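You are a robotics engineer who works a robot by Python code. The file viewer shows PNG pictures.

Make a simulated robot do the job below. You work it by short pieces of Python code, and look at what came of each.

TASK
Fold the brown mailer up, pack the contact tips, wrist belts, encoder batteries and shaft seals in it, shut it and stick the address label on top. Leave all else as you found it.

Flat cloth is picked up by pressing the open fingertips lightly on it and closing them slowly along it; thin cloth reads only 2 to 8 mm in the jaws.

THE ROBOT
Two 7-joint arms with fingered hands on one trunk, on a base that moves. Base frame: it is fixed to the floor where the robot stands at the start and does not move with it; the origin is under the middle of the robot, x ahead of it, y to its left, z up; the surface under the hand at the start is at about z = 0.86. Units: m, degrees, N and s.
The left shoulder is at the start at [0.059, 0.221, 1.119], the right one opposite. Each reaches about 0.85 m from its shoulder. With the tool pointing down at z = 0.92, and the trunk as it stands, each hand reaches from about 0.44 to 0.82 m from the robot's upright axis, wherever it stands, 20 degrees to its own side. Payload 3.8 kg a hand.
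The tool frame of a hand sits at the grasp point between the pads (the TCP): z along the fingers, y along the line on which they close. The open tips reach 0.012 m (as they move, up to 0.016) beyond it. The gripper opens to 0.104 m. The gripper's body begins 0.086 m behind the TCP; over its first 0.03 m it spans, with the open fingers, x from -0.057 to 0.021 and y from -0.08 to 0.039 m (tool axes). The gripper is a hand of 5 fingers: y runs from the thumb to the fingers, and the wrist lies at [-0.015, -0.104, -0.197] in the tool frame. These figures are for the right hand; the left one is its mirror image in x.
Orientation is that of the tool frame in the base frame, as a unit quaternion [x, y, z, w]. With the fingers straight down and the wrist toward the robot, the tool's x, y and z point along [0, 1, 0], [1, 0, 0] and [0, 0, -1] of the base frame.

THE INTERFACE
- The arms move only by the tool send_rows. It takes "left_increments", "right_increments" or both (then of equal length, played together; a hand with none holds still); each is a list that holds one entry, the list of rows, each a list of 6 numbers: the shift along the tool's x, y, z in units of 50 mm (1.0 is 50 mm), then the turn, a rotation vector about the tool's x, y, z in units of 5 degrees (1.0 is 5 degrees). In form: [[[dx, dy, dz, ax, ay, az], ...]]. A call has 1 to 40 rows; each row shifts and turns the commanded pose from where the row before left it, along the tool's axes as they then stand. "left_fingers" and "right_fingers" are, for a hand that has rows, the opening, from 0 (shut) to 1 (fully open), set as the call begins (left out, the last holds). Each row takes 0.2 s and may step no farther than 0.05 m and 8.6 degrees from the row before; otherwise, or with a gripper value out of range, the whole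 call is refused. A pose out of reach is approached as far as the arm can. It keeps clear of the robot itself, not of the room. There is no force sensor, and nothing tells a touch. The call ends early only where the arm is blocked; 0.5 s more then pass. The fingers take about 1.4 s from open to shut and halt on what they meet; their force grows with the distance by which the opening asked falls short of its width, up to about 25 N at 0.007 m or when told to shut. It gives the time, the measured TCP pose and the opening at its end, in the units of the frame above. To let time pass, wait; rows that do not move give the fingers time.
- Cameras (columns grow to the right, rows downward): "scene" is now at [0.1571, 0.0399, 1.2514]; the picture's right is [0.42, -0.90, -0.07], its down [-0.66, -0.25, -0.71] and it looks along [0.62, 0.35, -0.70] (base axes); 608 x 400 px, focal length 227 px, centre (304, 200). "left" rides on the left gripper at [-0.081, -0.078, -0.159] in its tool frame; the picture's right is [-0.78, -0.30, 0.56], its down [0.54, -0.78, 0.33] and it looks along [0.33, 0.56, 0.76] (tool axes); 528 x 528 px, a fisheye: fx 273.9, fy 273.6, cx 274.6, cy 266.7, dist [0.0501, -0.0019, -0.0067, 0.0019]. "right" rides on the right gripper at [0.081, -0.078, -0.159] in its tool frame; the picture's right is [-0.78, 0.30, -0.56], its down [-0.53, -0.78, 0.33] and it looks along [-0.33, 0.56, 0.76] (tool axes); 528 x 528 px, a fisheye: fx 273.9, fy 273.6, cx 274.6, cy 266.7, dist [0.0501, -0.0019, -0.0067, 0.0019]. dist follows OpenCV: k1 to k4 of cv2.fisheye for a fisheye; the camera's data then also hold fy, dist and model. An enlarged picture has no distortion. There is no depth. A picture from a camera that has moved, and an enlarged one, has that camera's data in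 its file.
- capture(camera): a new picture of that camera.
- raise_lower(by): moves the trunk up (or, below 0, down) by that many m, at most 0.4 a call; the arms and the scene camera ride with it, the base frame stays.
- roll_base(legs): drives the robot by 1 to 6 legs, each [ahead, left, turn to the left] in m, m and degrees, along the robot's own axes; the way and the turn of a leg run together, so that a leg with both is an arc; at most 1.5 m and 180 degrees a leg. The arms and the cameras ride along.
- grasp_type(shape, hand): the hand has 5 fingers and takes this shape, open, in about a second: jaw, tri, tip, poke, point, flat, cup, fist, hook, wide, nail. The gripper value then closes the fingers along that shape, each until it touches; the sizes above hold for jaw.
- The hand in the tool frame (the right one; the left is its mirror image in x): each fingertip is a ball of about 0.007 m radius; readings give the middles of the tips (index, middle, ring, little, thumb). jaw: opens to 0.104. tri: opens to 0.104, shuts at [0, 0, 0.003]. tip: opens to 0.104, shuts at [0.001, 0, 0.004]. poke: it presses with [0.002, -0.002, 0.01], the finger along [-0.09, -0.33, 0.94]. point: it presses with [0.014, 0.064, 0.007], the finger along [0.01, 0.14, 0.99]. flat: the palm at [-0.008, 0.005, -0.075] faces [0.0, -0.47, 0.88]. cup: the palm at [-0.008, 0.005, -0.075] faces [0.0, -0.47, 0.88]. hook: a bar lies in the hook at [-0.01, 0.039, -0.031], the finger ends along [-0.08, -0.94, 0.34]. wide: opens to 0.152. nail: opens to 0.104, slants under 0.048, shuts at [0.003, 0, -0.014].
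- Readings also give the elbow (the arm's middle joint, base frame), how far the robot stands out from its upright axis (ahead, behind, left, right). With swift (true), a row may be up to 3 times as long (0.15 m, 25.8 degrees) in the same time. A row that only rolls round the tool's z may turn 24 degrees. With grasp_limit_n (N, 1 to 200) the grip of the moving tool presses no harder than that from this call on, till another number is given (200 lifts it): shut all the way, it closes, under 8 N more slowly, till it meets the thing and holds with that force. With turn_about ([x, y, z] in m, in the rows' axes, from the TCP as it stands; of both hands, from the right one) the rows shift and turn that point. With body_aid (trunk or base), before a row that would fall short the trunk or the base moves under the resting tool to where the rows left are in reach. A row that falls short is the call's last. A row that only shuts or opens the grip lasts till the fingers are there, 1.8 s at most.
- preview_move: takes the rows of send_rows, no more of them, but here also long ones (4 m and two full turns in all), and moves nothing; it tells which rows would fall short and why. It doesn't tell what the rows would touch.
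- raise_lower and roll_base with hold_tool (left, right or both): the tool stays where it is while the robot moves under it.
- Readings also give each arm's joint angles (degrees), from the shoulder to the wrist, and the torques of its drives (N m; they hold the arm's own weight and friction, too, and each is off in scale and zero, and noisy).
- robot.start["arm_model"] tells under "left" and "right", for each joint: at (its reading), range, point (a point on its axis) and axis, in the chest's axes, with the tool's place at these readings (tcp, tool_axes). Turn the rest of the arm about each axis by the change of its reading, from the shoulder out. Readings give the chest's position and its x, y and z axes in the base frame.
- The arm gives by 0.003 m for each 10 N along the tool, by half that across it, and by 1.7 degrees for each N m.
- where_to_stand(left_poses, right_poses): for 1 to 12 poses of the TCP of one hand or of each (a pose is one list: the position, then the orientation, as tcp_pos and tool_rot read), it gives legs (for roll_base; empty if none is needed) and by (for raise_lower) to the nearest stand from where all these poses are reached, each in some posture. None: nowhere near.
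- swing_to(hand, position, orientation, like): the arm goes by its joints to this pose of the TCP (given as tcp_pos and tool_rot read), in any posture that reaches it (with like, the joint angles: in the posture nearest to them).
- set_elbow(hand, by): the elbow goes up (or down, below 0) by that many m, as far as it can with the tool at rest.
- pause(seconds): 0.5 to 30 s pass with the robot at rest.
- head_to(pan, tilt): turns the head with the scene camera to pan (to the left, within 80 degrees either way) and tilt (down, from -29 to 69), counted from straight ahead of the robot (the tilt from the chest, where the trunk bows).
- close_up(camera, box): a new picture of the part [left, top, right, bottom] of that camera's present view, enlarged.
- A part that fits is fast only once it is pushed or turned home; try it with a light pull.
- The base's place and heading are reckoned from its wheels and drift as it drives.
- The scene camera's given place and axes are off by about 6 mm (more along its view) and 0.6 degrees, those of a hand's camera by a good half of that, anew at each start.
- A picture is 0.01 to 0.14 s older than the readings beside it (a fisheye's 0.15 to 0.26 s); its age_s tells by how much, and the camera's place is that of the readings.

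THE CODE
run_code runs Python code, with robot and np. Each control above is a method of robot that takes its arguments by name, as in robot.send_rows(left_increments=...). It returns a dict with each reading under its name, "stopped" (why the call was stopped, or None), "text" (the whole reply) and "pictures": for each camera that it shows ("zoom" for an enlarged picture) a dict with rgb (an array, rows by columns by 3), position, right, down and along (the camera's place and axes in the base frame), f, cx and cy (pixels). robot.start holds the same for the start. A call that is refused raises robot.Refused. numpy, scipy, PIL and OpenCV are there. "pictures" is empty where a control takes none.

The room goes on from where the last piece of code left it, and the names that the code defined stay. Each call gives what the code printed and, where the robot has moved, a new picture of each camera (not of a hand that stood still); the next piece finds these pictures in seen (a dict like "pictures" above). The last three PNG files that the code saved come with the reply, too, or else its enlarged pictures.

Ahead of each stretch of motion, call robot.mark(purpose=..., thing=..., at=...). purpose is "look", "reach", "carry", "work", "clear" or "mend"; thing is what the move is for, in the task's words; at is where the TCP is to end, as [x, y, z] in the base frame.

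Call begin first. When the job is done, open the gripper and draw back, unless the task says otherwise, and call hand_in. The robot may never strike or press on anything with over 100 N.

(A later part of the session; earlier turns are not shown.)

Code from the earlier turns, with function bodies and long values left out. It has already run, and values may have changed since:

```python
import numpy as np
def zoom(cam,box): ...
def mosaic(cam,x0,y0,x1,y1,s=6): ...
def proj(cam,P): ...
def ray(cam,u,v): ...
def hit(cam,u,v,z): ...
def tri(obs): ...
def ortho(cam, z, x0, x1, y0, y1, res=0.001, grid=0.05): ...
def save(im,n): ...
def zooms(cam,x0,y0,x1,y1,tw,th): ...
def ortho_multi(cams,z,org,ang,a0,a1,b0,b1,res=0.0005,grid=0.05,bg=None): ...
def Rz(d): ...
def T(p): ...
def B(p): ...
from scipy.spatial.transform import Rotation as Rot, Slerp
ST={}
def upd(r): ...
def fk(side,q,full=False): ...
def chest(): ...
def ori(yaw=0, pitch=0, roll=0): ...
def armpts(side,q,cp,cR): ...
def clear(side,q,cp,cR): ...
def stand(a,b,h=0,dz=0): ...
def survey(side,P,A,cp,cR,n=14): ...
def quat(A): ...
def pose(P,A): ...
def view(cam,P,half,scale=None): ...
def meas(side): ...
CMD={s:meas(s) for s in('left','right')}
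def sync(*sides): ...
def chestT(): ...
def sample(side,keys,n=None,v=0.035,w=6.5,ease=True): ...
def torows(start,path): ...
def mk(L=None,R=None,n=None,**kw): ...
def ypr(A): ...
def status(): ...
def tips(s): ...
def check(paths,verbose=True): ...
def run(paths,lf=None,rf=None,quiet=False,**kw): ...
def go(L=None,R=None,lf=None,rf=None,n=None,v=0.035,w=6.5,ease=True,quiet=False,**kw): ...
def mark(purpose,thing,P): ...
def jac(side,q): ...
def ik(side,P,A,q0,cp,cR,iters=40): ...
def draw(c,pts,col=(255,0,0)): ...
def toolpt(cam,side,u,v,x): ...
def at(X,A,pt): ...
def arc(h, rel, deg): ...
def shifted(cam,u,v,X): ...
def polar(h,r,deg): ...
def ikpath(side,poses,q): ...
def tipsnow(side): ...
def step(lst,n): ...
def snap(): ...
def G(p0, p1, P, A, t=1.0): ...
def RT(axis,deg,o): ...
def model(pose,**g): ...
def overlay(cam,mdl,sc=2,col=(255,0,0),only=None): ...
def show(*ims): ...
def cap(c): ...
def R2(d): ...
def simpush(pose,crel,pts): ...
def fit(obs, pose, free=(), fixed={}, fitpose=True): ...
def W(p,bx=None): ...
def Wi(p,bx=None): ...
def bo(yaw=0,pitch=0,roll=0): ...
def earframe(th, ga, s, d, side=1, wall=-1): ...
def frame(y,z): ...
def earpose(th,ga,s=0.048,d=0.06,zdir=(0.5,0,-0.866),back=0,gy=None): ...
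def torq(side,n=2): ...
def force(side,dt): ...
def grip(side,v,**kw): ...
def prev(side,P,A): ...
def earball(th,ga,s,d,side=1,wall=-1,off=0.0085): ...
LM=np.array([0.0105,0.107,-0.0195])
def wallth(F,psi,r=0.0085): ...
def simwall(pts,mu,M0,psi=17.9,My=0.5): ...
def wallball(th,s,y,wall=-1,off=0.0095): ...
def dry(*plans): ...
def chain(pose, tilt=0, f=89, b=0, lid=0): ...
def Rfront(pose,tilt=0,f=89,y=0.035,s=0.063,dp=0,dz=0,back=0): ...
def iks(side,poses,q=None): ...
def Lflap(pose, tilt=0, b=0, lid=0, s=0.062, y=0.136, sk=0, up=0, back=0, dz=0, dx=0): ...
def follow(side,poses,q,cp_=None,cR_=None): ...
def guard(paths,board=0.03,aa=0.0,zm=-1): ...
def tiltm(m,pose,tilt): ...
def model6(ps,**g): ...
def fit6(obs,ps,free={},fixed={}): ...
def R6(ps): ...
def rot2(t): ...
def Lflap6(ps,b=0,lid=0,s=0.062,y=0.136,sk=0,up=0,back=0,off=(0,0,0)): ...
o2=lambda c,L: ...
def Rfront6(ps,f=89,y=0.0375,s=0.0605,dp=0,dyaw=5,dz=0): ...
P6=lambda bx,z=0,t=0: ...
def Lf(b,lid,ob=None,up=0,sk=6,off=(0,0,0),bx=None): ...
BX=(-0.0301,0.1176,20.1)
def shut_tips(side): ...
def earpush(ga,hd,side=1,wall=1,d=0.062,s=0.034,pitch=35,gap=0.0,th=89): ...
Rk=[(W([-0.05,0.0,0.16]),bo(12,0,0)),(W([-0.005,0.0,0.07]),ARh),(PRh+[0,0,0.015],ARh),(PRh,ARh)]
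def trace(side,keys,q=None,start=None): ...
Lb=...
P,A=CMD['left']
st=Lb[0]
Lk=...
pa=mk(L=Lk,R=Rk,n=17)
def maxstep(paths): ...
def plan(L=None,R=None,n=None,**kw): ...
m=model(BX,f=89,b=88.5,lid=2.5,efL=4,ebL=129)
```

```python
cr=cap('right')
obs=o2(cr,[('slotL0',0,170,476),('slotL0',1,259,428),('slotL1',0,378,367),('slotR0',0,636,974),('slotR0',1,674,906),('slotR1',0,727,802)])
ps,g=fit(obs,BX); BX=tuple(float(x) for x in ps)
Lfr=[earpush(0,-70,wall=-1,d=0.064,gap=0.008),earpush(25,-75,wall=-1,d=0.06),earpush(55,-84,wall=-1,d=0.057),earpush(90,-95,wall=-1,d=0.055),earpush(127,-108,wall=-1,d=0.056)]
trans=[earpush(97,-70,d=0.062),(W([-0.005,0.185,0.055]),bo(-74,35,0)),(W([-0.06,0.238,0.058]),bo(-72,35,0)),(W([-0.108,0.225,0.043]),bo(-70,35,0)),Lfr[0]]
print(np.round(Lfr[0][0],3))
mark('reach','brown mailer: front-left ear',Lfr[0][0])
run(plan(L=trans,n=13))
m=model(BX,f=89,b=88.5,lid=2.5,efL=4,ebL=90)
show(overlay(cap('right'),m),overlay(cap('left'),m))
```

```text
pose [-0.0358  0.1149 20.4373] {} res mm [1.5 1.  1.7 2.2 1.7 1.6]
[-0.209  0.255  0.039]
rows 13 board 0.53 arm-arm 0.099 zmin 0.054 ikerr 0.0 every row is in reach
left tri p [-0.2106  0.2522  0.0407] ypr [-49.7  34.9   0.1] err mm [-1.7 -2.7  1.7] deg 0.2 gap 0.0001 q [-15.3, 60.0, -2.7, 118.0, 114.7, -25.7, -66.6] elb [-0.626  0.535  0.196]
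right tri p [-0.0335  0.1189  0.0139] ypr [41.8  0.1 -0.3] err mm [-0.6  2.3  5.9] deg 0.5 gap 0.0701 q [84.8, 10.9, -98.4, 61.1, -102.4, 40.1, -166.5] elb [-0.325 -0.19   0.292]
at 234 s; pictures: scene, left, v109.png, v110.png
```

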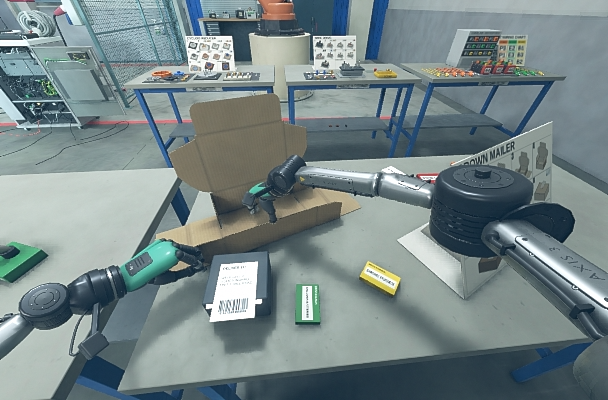

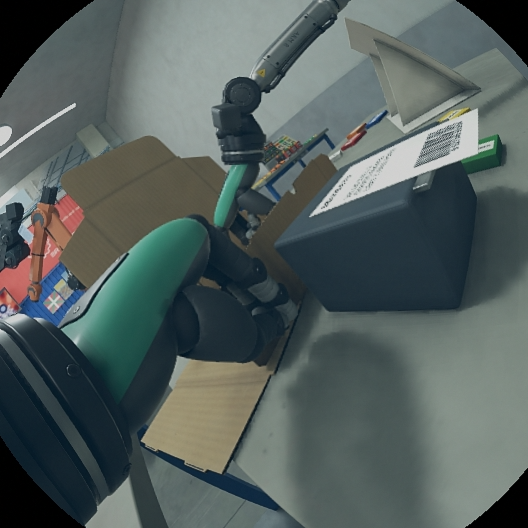

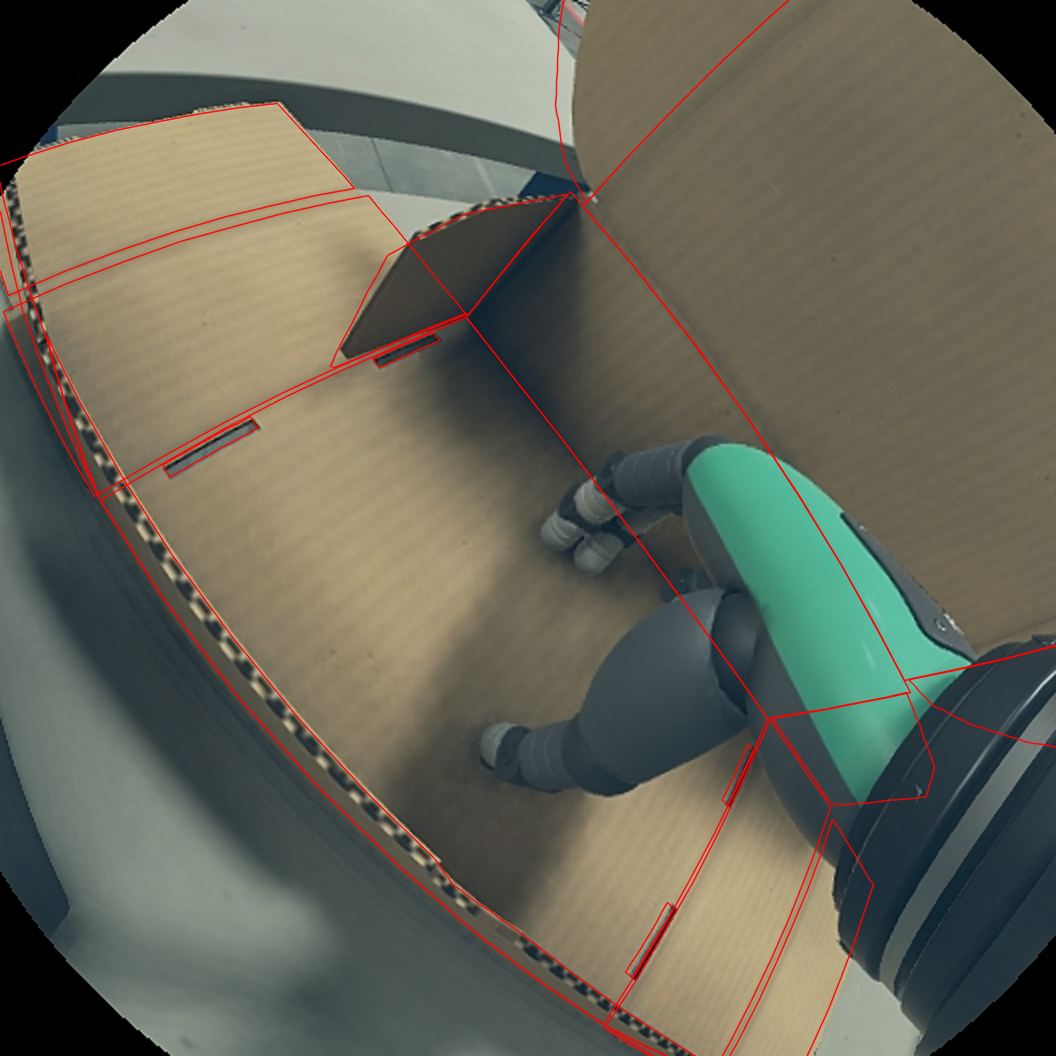

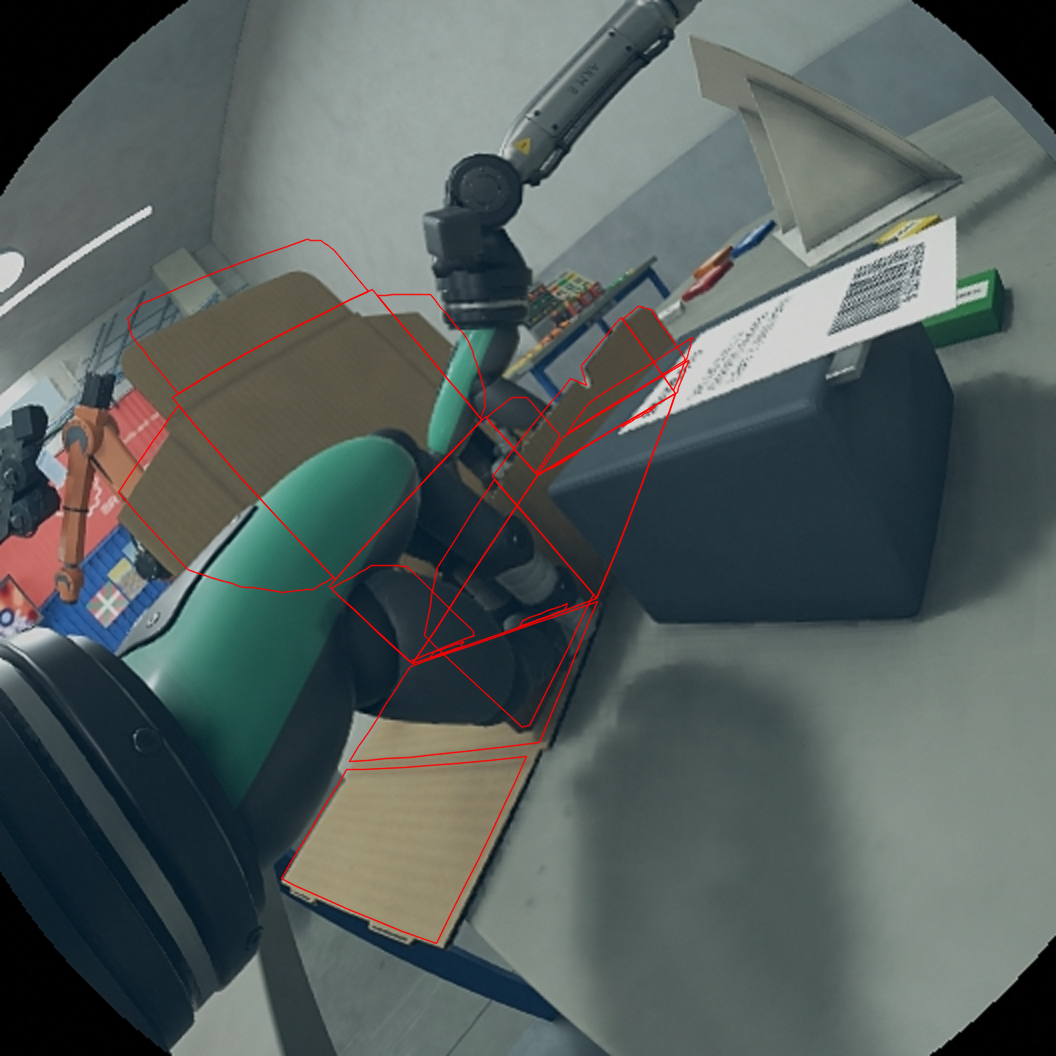

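```python
mark('work','brown mailer: fold the front-left ear in',Lfr[-1][0])
run(plan(L=Lfr[1:],n=10))
m=model(BX,f=89,b=83,lid=2.5,efL=128,ebL=90)
show(overlay(cap('right'),m),overlay(cap('left'),m))
```

```text
rows 10 board 0.508 arm-arm 0.081 zmin 0.054 ikerr 0.0 every row is in reach
left tri p [-0.1035  0.2044  0.0411] ypr [-87.7  35.    0.1] err mm [-2.1 -1.   0.7] deg 0.2 gap 0.0001 q [44.5, 32.3, -29.7, 61.3, 114.1, -81.1, -87.3] elb [-0.421  0.425  0.165]
right tri p [-0.0334  0.1189  0.0139] ypr [41.9 -0.  -0.4] err mm [-0.5  2.3  5.9] deg 0.4 gap 0.0702 q [84.8, 10.9, -98.4, 61.1, -102.4, 40.1, -166.4] elb [-0.325 -0.19   0.292]
at 237 s; pictures: scene, left, v111.png, v112.png
```

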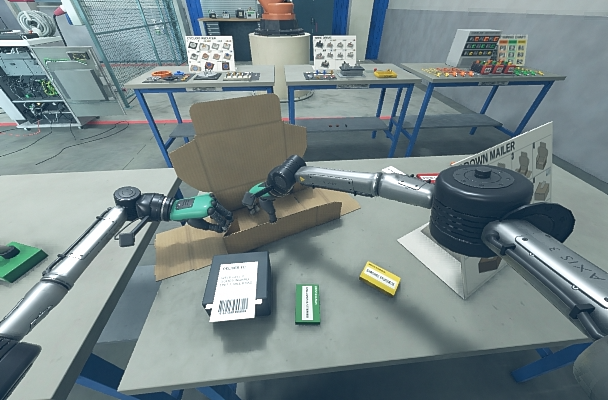

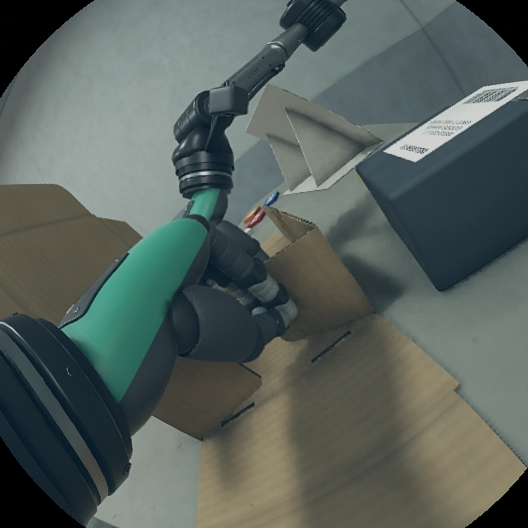

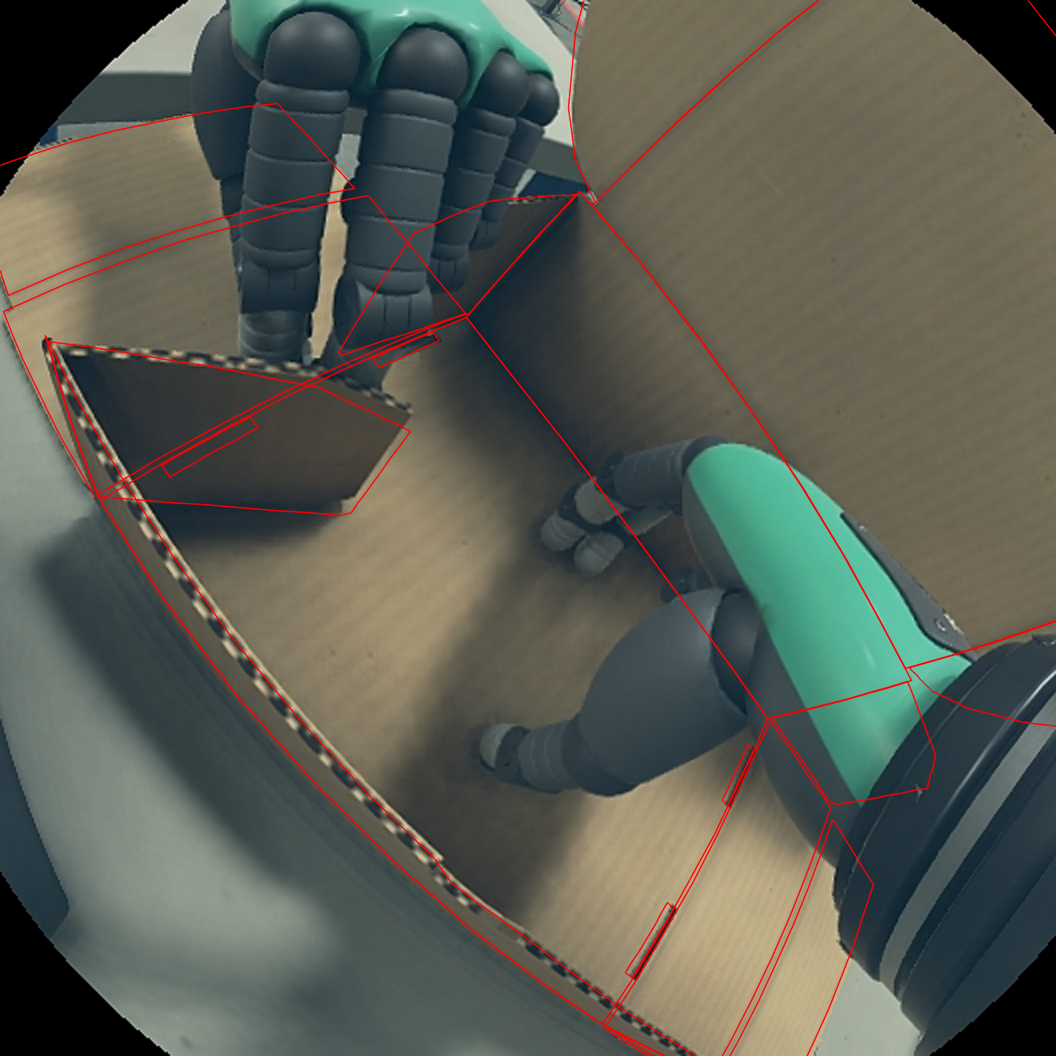

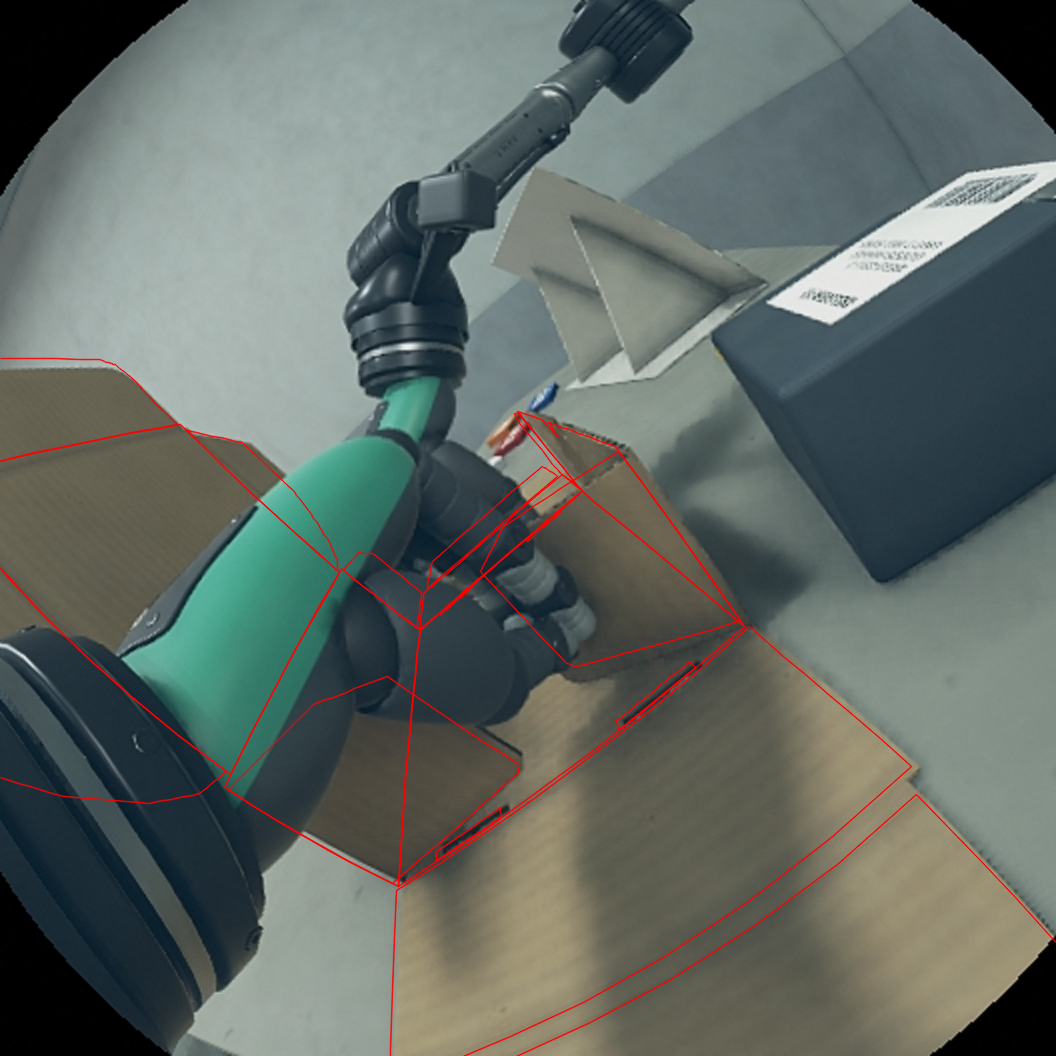

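```python
k=earpush(135,-110,wall=-1,d=0.056)
Af=bo(-76,-8,0)
hov=at(W([-0.015,0.35,0.05]),Af,LM)
Lk=[earpush(95,-97,wall=-1,d=0.058),(W([-0.03,0.20,0.055]),bo(-88,28,0)),(W([-0.035,0.33,0.06]),bo(-80,8,0)),hov]
mark('work','brown mailer: fold the front-left ear in',k[0])
run(plan(L=[k],n=2),quiet=True)
mark('reach','brown mailer: left side panel',hov[0])
run(plan(L=Lk,n=13),quiet=True)
upd(robot.grasp_type(shape='flat',hand='left')); upd(robot.pause(seconds=0.5)); status()
print(np.round(ST['left_fingertips'],3))
m=model(BX,f=89,b=83,lid=2.5,efL=86,ebL=90)
show(overlay(cap('right'),m),overlay(cap('left'),m))
```

```text
rows 2 board 0.5 arm-arm 0.073 zmin 0.055 ikerr 0.0001 every row is in reach
rows 13 board 0.509 arm-arm 0.084 zmin 0.055 ikerr 0.0 every row is in reach
left flat p [-0.244   0.5201  0.0479] ypr [-55.4  -8.    0. ] err mm [-1.8 -1.2  2.3] deg 0.2 gap 0.0961 q [1.6, 100.8, -21.1, 94.9, 129.8, -51.3, -70.0] elb [-0.575  0.571  0.39 ]
right tri p [-0.0335  0.1188  0.0139] ypr [41.7  0.1 -0.3] err mm [-0.6  2.2  5.9] deg 0.6 gap 0.0706 q [84.5, 10.8, -98.4, 60.8, -102.3, 39.9, -166.6] elb [-0.326 -0.19   0.293]
[[-0.012  0.096 -0.024]
 [ 0.011  0.106 -0.019]
 [ 0.032  0.098 -0.023]
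 [ 0.054  0.075 -0.036]
 [-0.042  0.057 -0.048]]
at 242 s; pictures: scene, left, v113.png, v114.png
```

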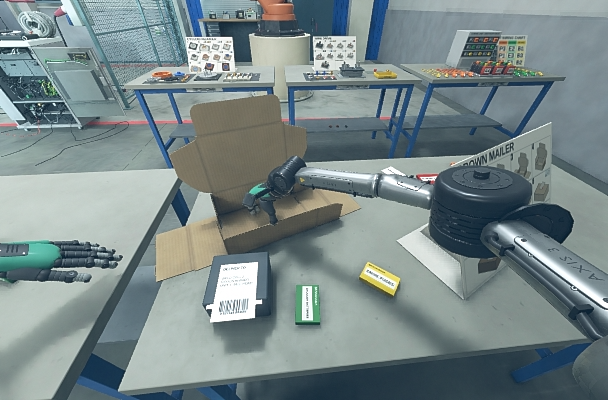

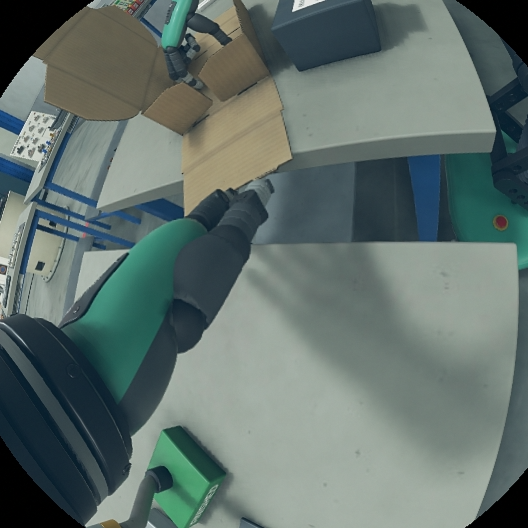

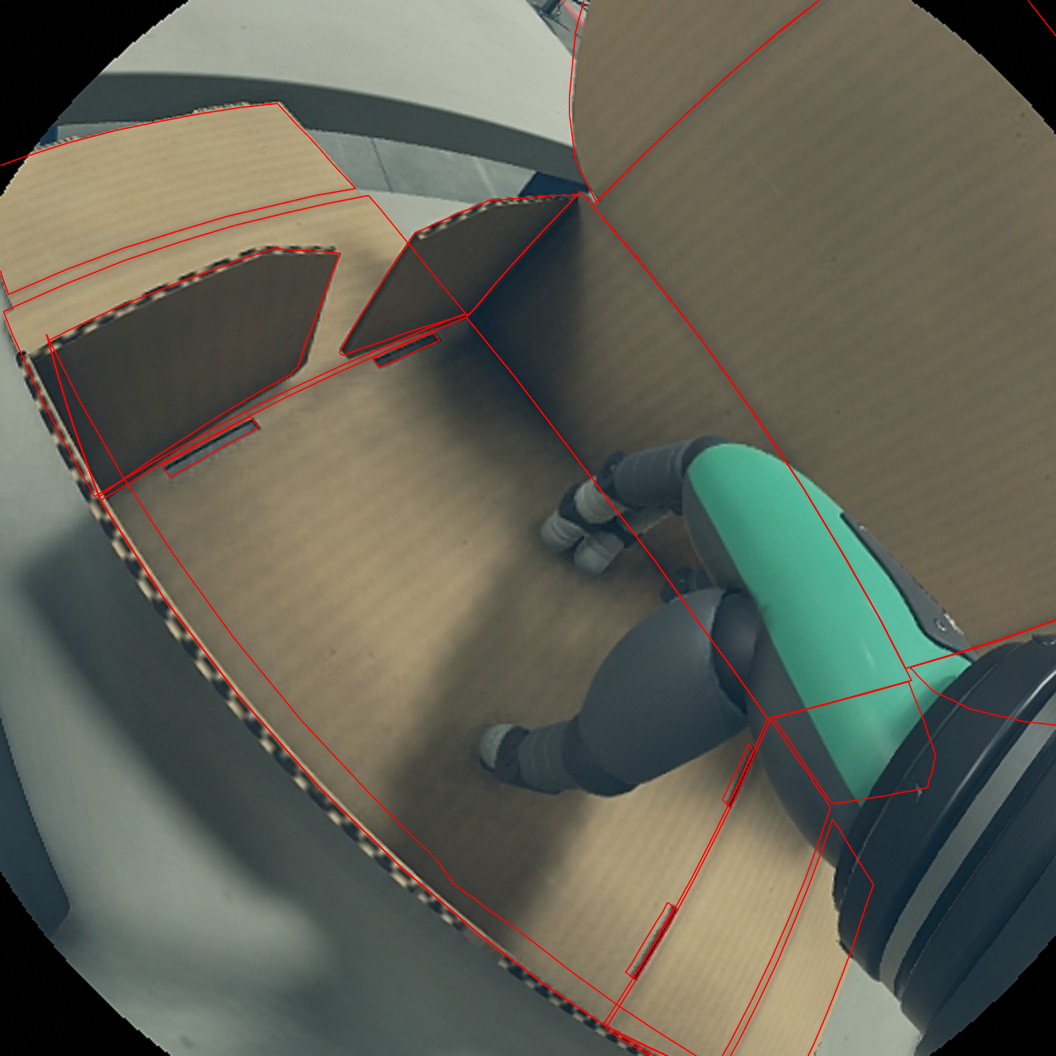

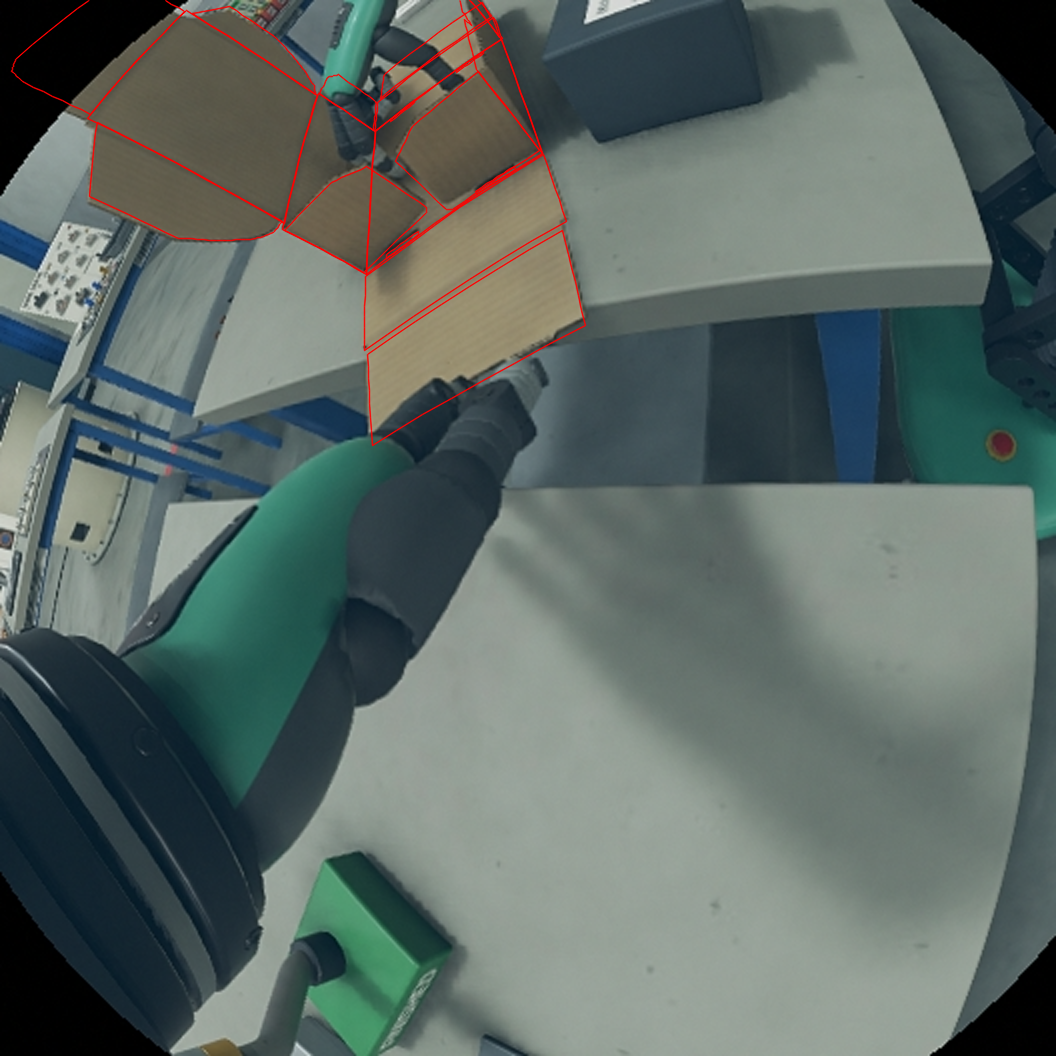

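```python
def sidept(o,phi,r,x=0.0,side=1,off=0.010):
    d=lambda t:np.array([np.cos(np.radians(t)),np.sin(np.radians(t))])
    p_=np.array([0.128,0.003])+0.082*d(o)+0.0065*d(o+phi/2)+r*d(o+phi)+off*d(o+phi-90)
    return W([x,side*p_[0],p_[1]])
Le=[at(W([-0.015,0.322,0.010]),Af,LM),at(W([-0.015,0.300,-0.010]),Af,LM),at(W([-0.013,0.278,-0.022]),Af,LM)]
for P,A in Le: print(np.round(P+np.array(ST['left_fingertips'])@A.T,3)[:,1:].tolist())
ARh=bo(12,0,0); PRh=W([0.002,-0.055,0.008])
Rk=[(CMD['right'][0]+[0,0,0.02],CMD['right'][1]),(PRh+[0,0,0.02],ARh),(PRh,ARh)]
mark('reach','brown mailer: under the left side panel',Le[-1][0])
run(plan(L=Le,R=Rk,n=8))
print(np.round([Wi(x) for x in tips('left')],3)); print(np.round([Wi(x) for x in tips('right')],3))
m=model(BX,f=84,b=83,lid=2.5,efL=86,ebL=90)
show(overlay(cap('right'),m),overlay(cap('left'),m))
```

```text
[[0.407, 0.016], [0.413, 0.01], [0.431, 0.015], [0.461, 0.031], [0.42, 0.045]]
[[0.386, -0.004], [0.392, -0.01], [0.41, -0.005], [0.44, 0.011], [0.399, 0.025]]
[[0.366, -0.016], [0.372, -0.022], [0.39, -0.017], [0.42, -0.001], [0.379, 0.013]]
rows 8 board 0.102 arm-arm 0.316 zmin 0.009 ikerr 0.0001 every row is in reach
left flat p [-0.2164  0.4541 -0.024 ] ypr [-55.4  -7.9  -0.1] err mm [-1.3 -0.5  2.4] deg 0.2 gap 0.0961 q [10.2, 71.8, -17.5, 94.6, 93.9, -61.1, -52.7] elb [-0.567  0.558  0.253]
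right tri p [-0.0155  0.0663  0.0139] ypr [32.6  0.3 -0.3] err mm [-0.8  2.2  5.9] deg 0.5 gap 0.0738 q [86.5, 16.5, -101.1, 63.9, -106.0, 39.1, -156.4] elb [-0.33  -0.219  0.302]
[[-0.037  0.285 -0.015]
 [-0.014  0.279 -0.02 ]
 [ 0.005  0.292 -0.015]
 [ 0.022  0.317  0.002]
 [-0.076  0.31   0.015]]
[[ 0.042 -0.035  0.01 ]
 [ 0.046 -0.052  0.01 ]
 [ 0.    -0.079  0.069]
 [ 0.002 -0.088  0.076]
 [-0.041 -0.063  0.01 ]]
at 244 s; pictures: scene, right, left, v115.png, v116.png
```

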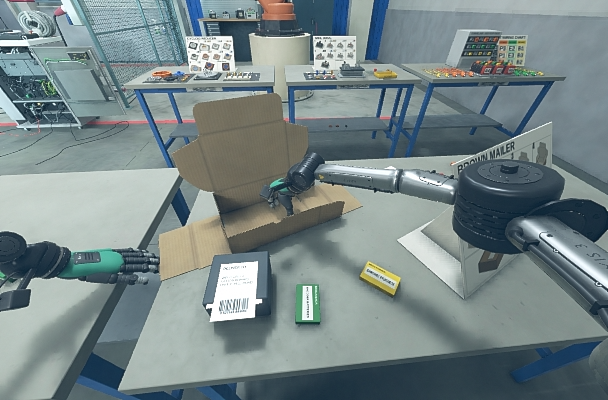

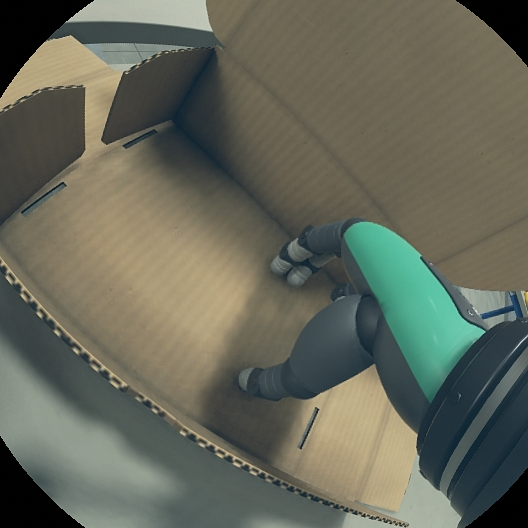

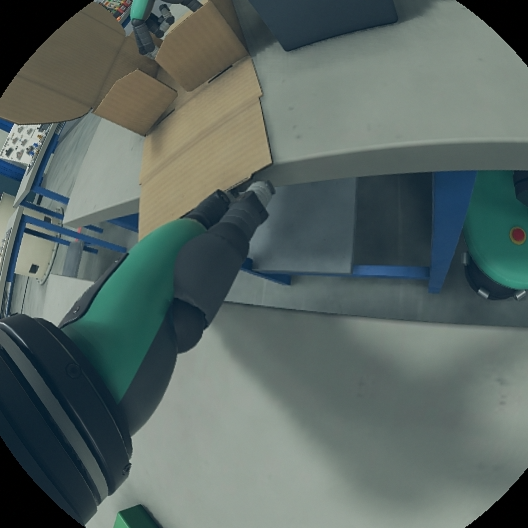

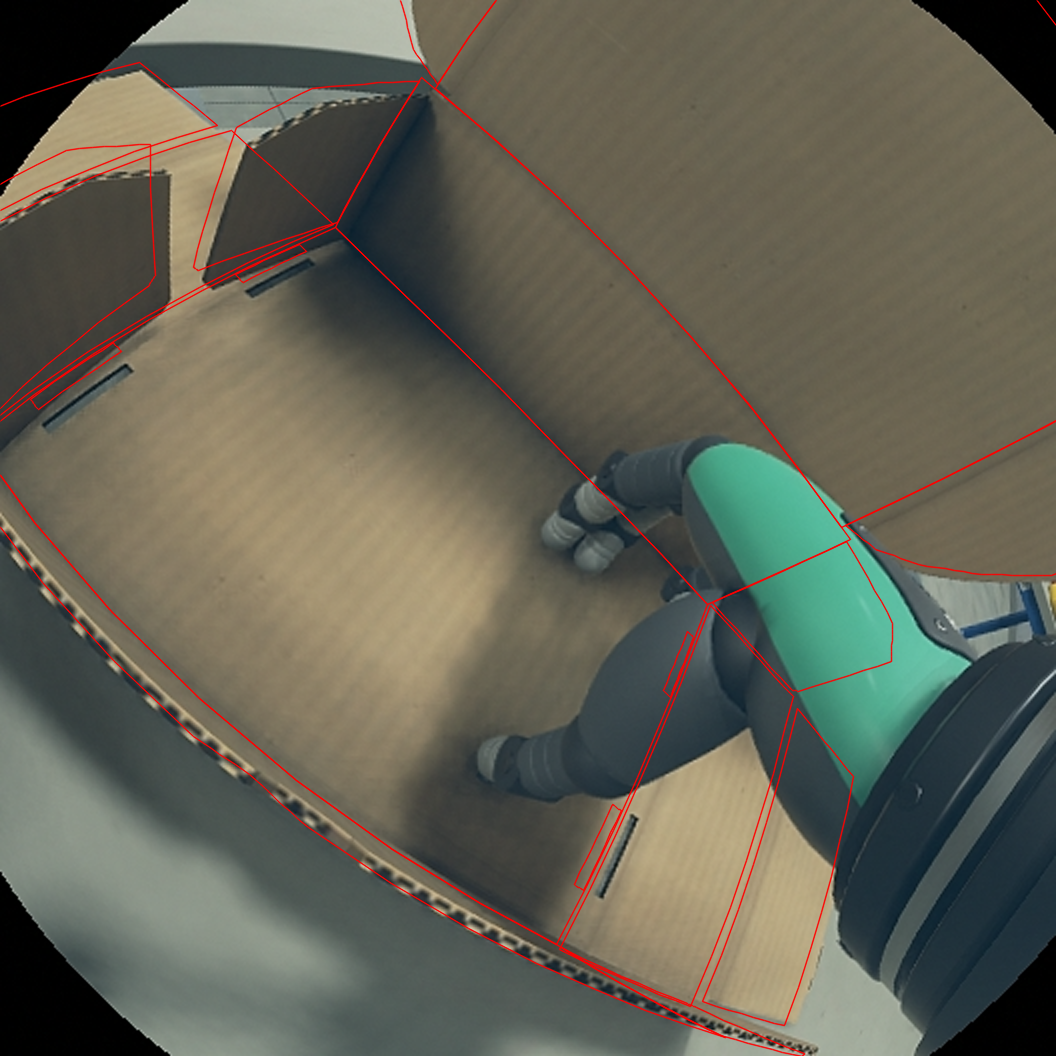

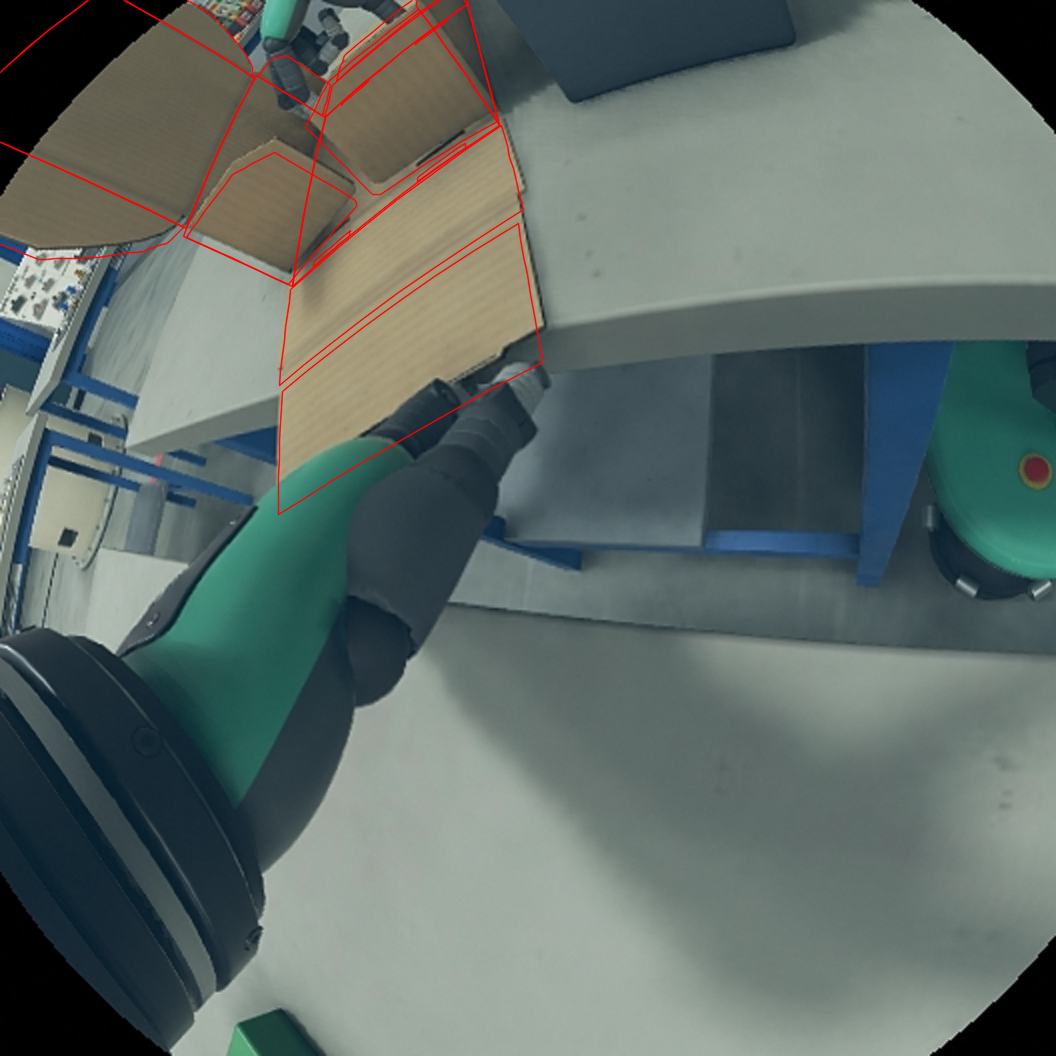

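```python
cr=cap('right'); cl=cap('left')
obs=o2(cr,[('slotL0',0,47,432),('slotL0',1,133,371),('slotL1',0,251,296),('slotL1',1,315,264),('slotR0',0,596,895),('slotR0',1,631,815),('base',2,345,237),('iL',2,141,71),('iR',0,703,1003)])+o2(cl,[('iL',1,545,325)])
ps,g=fit(obs[:8]+obs[9:],BX); BX=tuple(float(x) for x in ps)
print(np.round([Wi(x) for x in tips('left')],3))
Ls=[at(W([-0.004,0.279,-0.008]),bo(-77,-5,0),LM),at(W([-0.004,0.275,0.012]),bo(-78,-2,0),LM)]
for P,A in Ls: print(np.round(P+np.array(ST['left_fingertips'])@A.T,3)[:,1:].tolist())
```

```text
pose [-0.0328  0.1058 21.2571] {} res mm [1.2 0.9 1.4 0.8 0.9 0.5 1.7 1.  3.4]
[[-0.033  0.295 -0.015]
 [-0.009  0.289 -0.02 ]
 [ 0.009  0.301 -0.015]
 [ 0.027  0.326  0.002]
 [-0.071  0.32   0.015]]
[[0.363, -0.004], [0.366, -0.009], [0.384, -0.004], [0.414, 0.012], [0.374, 0.024]]
[[0.36, 0.016], [0.362, 0.011], [0.38, 0.016], [0.411, 0.03], [0.373, 0.042]]
at 244 s; pictures: none, as the robot has not moved
```

```python
Ls=[at(W([-0.006,0.279,-0.017]),bo(-77,-6,0),LM),at(W([-0.005,0.275,0.004]),bo(-78,-2,0),LM)]+[at(sidept(o,ph,0.058,x=-0.003),bo(-82,0,0),LM) for o,ph in((22,8),(45,12),(68,13),(89,16))]
mark('work','brown mailer: raise the left side wall',Ls[-1][0])
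run(plan(L=Ls,n=14))
print(np.round([Wi(x) for x in tips('left')],3))
m=model(BX,f=84,b=83,lid=2.5,efL=90,ebL=90,oL=89,sL=8,iL=8)
show(overlay(cap('scene'),m),overlay(cap('right'),m),overlay(cap('left'),m))
```

```text
rows 14 board 0.546 arm-arm 0.155 zmin 0.011 ikerr 0.0 every row is in reach
left flat p [-0.1433  0.3077  0.132 ] ypr [-60.8   0.1  -0.1] err mm [-1.6 -0.2  1.4] deg 0.2 gap 0.0961 q [43.5, 55.4, -26.0, 100.0, 86.5, -79.9, -33.5] elb [-0.473  0.513  0.224]
right tri p [-0.0136  0.0644  0.0146] ypr [32.5  0.6 -0.3] err mm [1.1 0.3 6.6] deg 0.7 gap 0.073 q [86.6, 16.6, -101.2, 64.2, -106.5, 39.0, -156.0] elb [-0.33  -0.219  0.302]
[[-0.029  0.131  0.156]
 [-0.004  0.123  0.155]
 [ 0.015  0.136  0.155]
 [ 0.035  0.161  0.169]
 [-0.063  0.166  0.18 ]]
at 247 s; pictures: scene, left, v117.png, v118.png, v119.png
```

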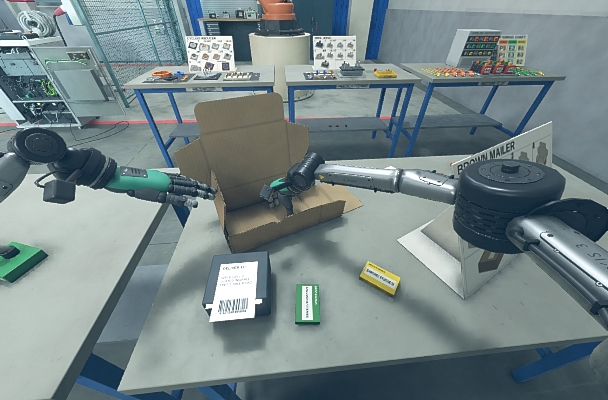

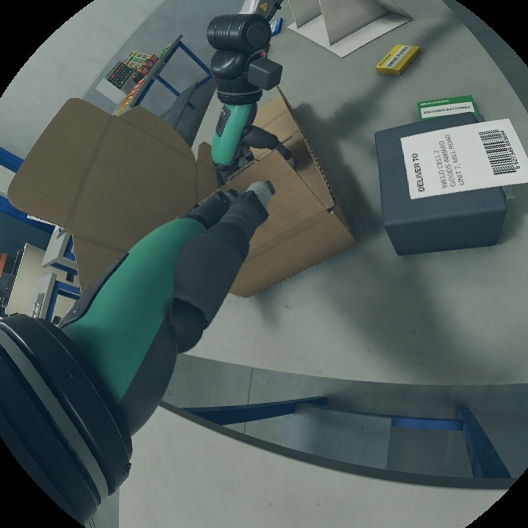

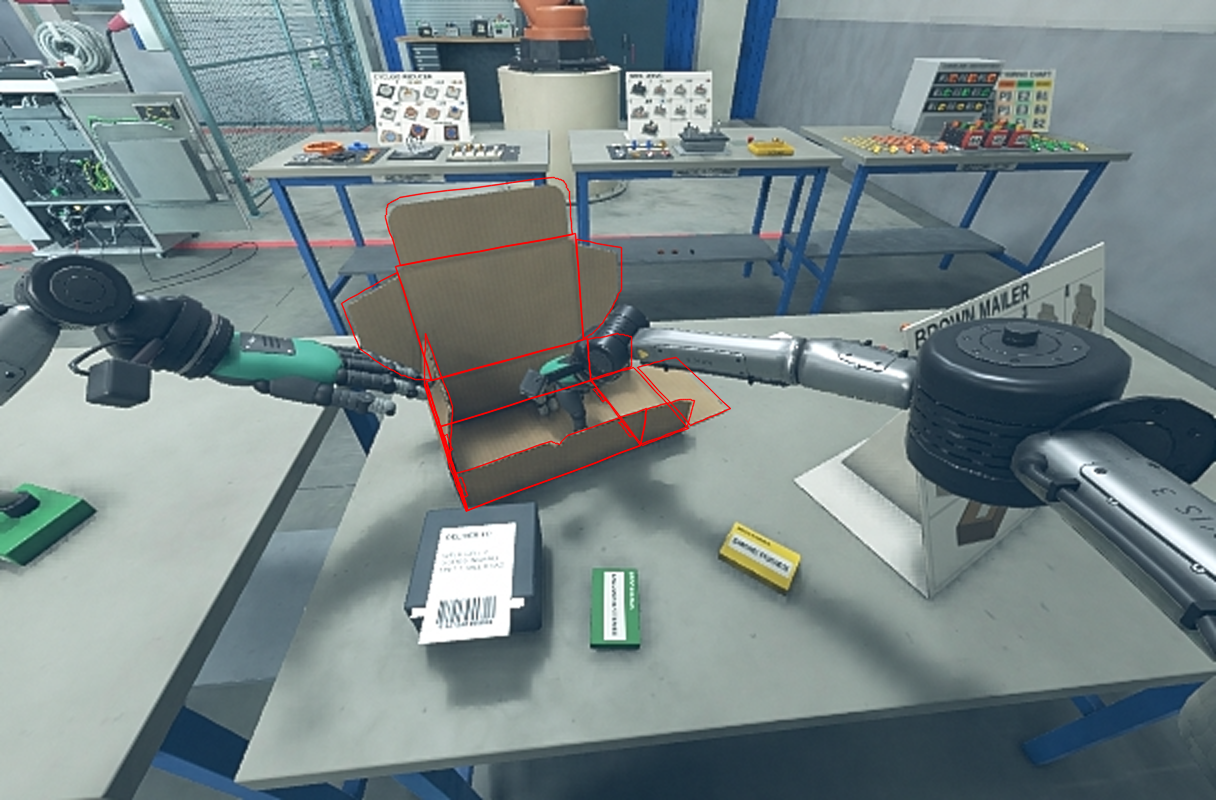

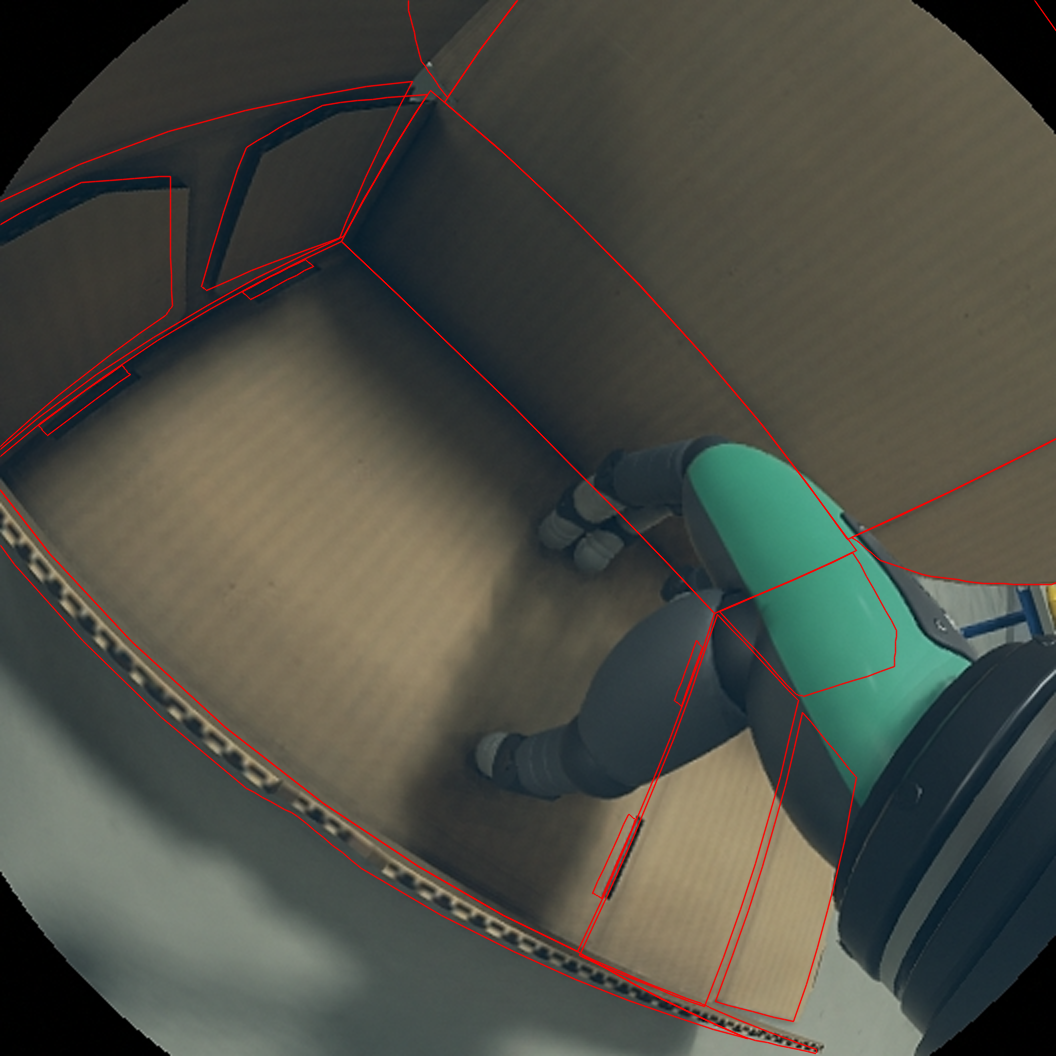

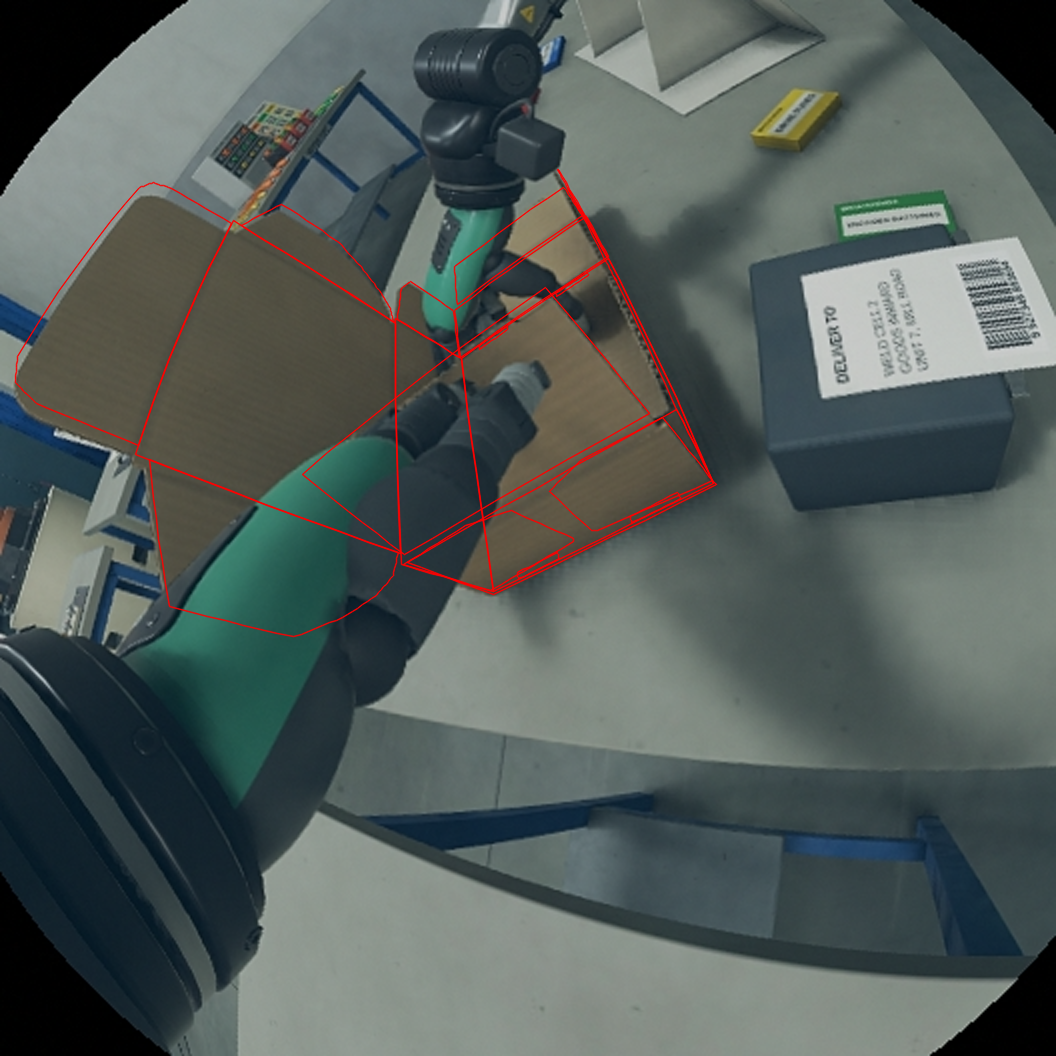

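```python
Ls=[at(sidept(90,ph,r,x=-0.003),bo(-84,pt,0),LM) for ph,r,pt in((45,0.057,-2),(80,0.056,-10),(115,0.056,-22))]
mark('work','brown mailer: roll the left inner wall over',Ls[-1][0])
run(plan(L=Ls,n=9))
print(np.round([Wi(x) for x in tips('left')],3))
m=model(BX,f=84,b=83,lid=2.5,efL=90,ebL=90,oL=89,sL=58,iL=58)
show(overlay(cap('scene'),m),overlay(cap('right'),m),overlay(cap('left'),m))
```

```text
rows 9 board 0.462 arm-arm 0.078 zmin 0.129 ikerr 0.0 every row is in reach
left flat p [-0.119   0.2565  0.0989] ypr [-62.4 -21.4  -0. ] err mm [-0.8 -1.1  3. ] deg 0.7 gap 0.0961 q [61.1, 37.7, -45.3, 86.9, 68.5, -94.9, -26.5] elb [-0.391  0.441  0.228]
right tri p [-0.0135  0.0647  0.0146] ypr [32.5  0.5 -0.2] err mm [1.2 0.7 6.6] deg 0.6 gap 0.0732 q [86.5, 16.6, -101.2, 64.2, -106.5, 38.9, -156.0] elb [-0.33  -0.219  0.302]
[[-0.027  0.073  0.087]
 [-0.003  0.068  0.079]
 [ 0.017  0.076  0.085]
 [ 0.038  0.094  0.105]
 [-0.059  0.097  0.122]]
at 250 s; pictures: scene, left, v120.png, v121.png, v122.png
```

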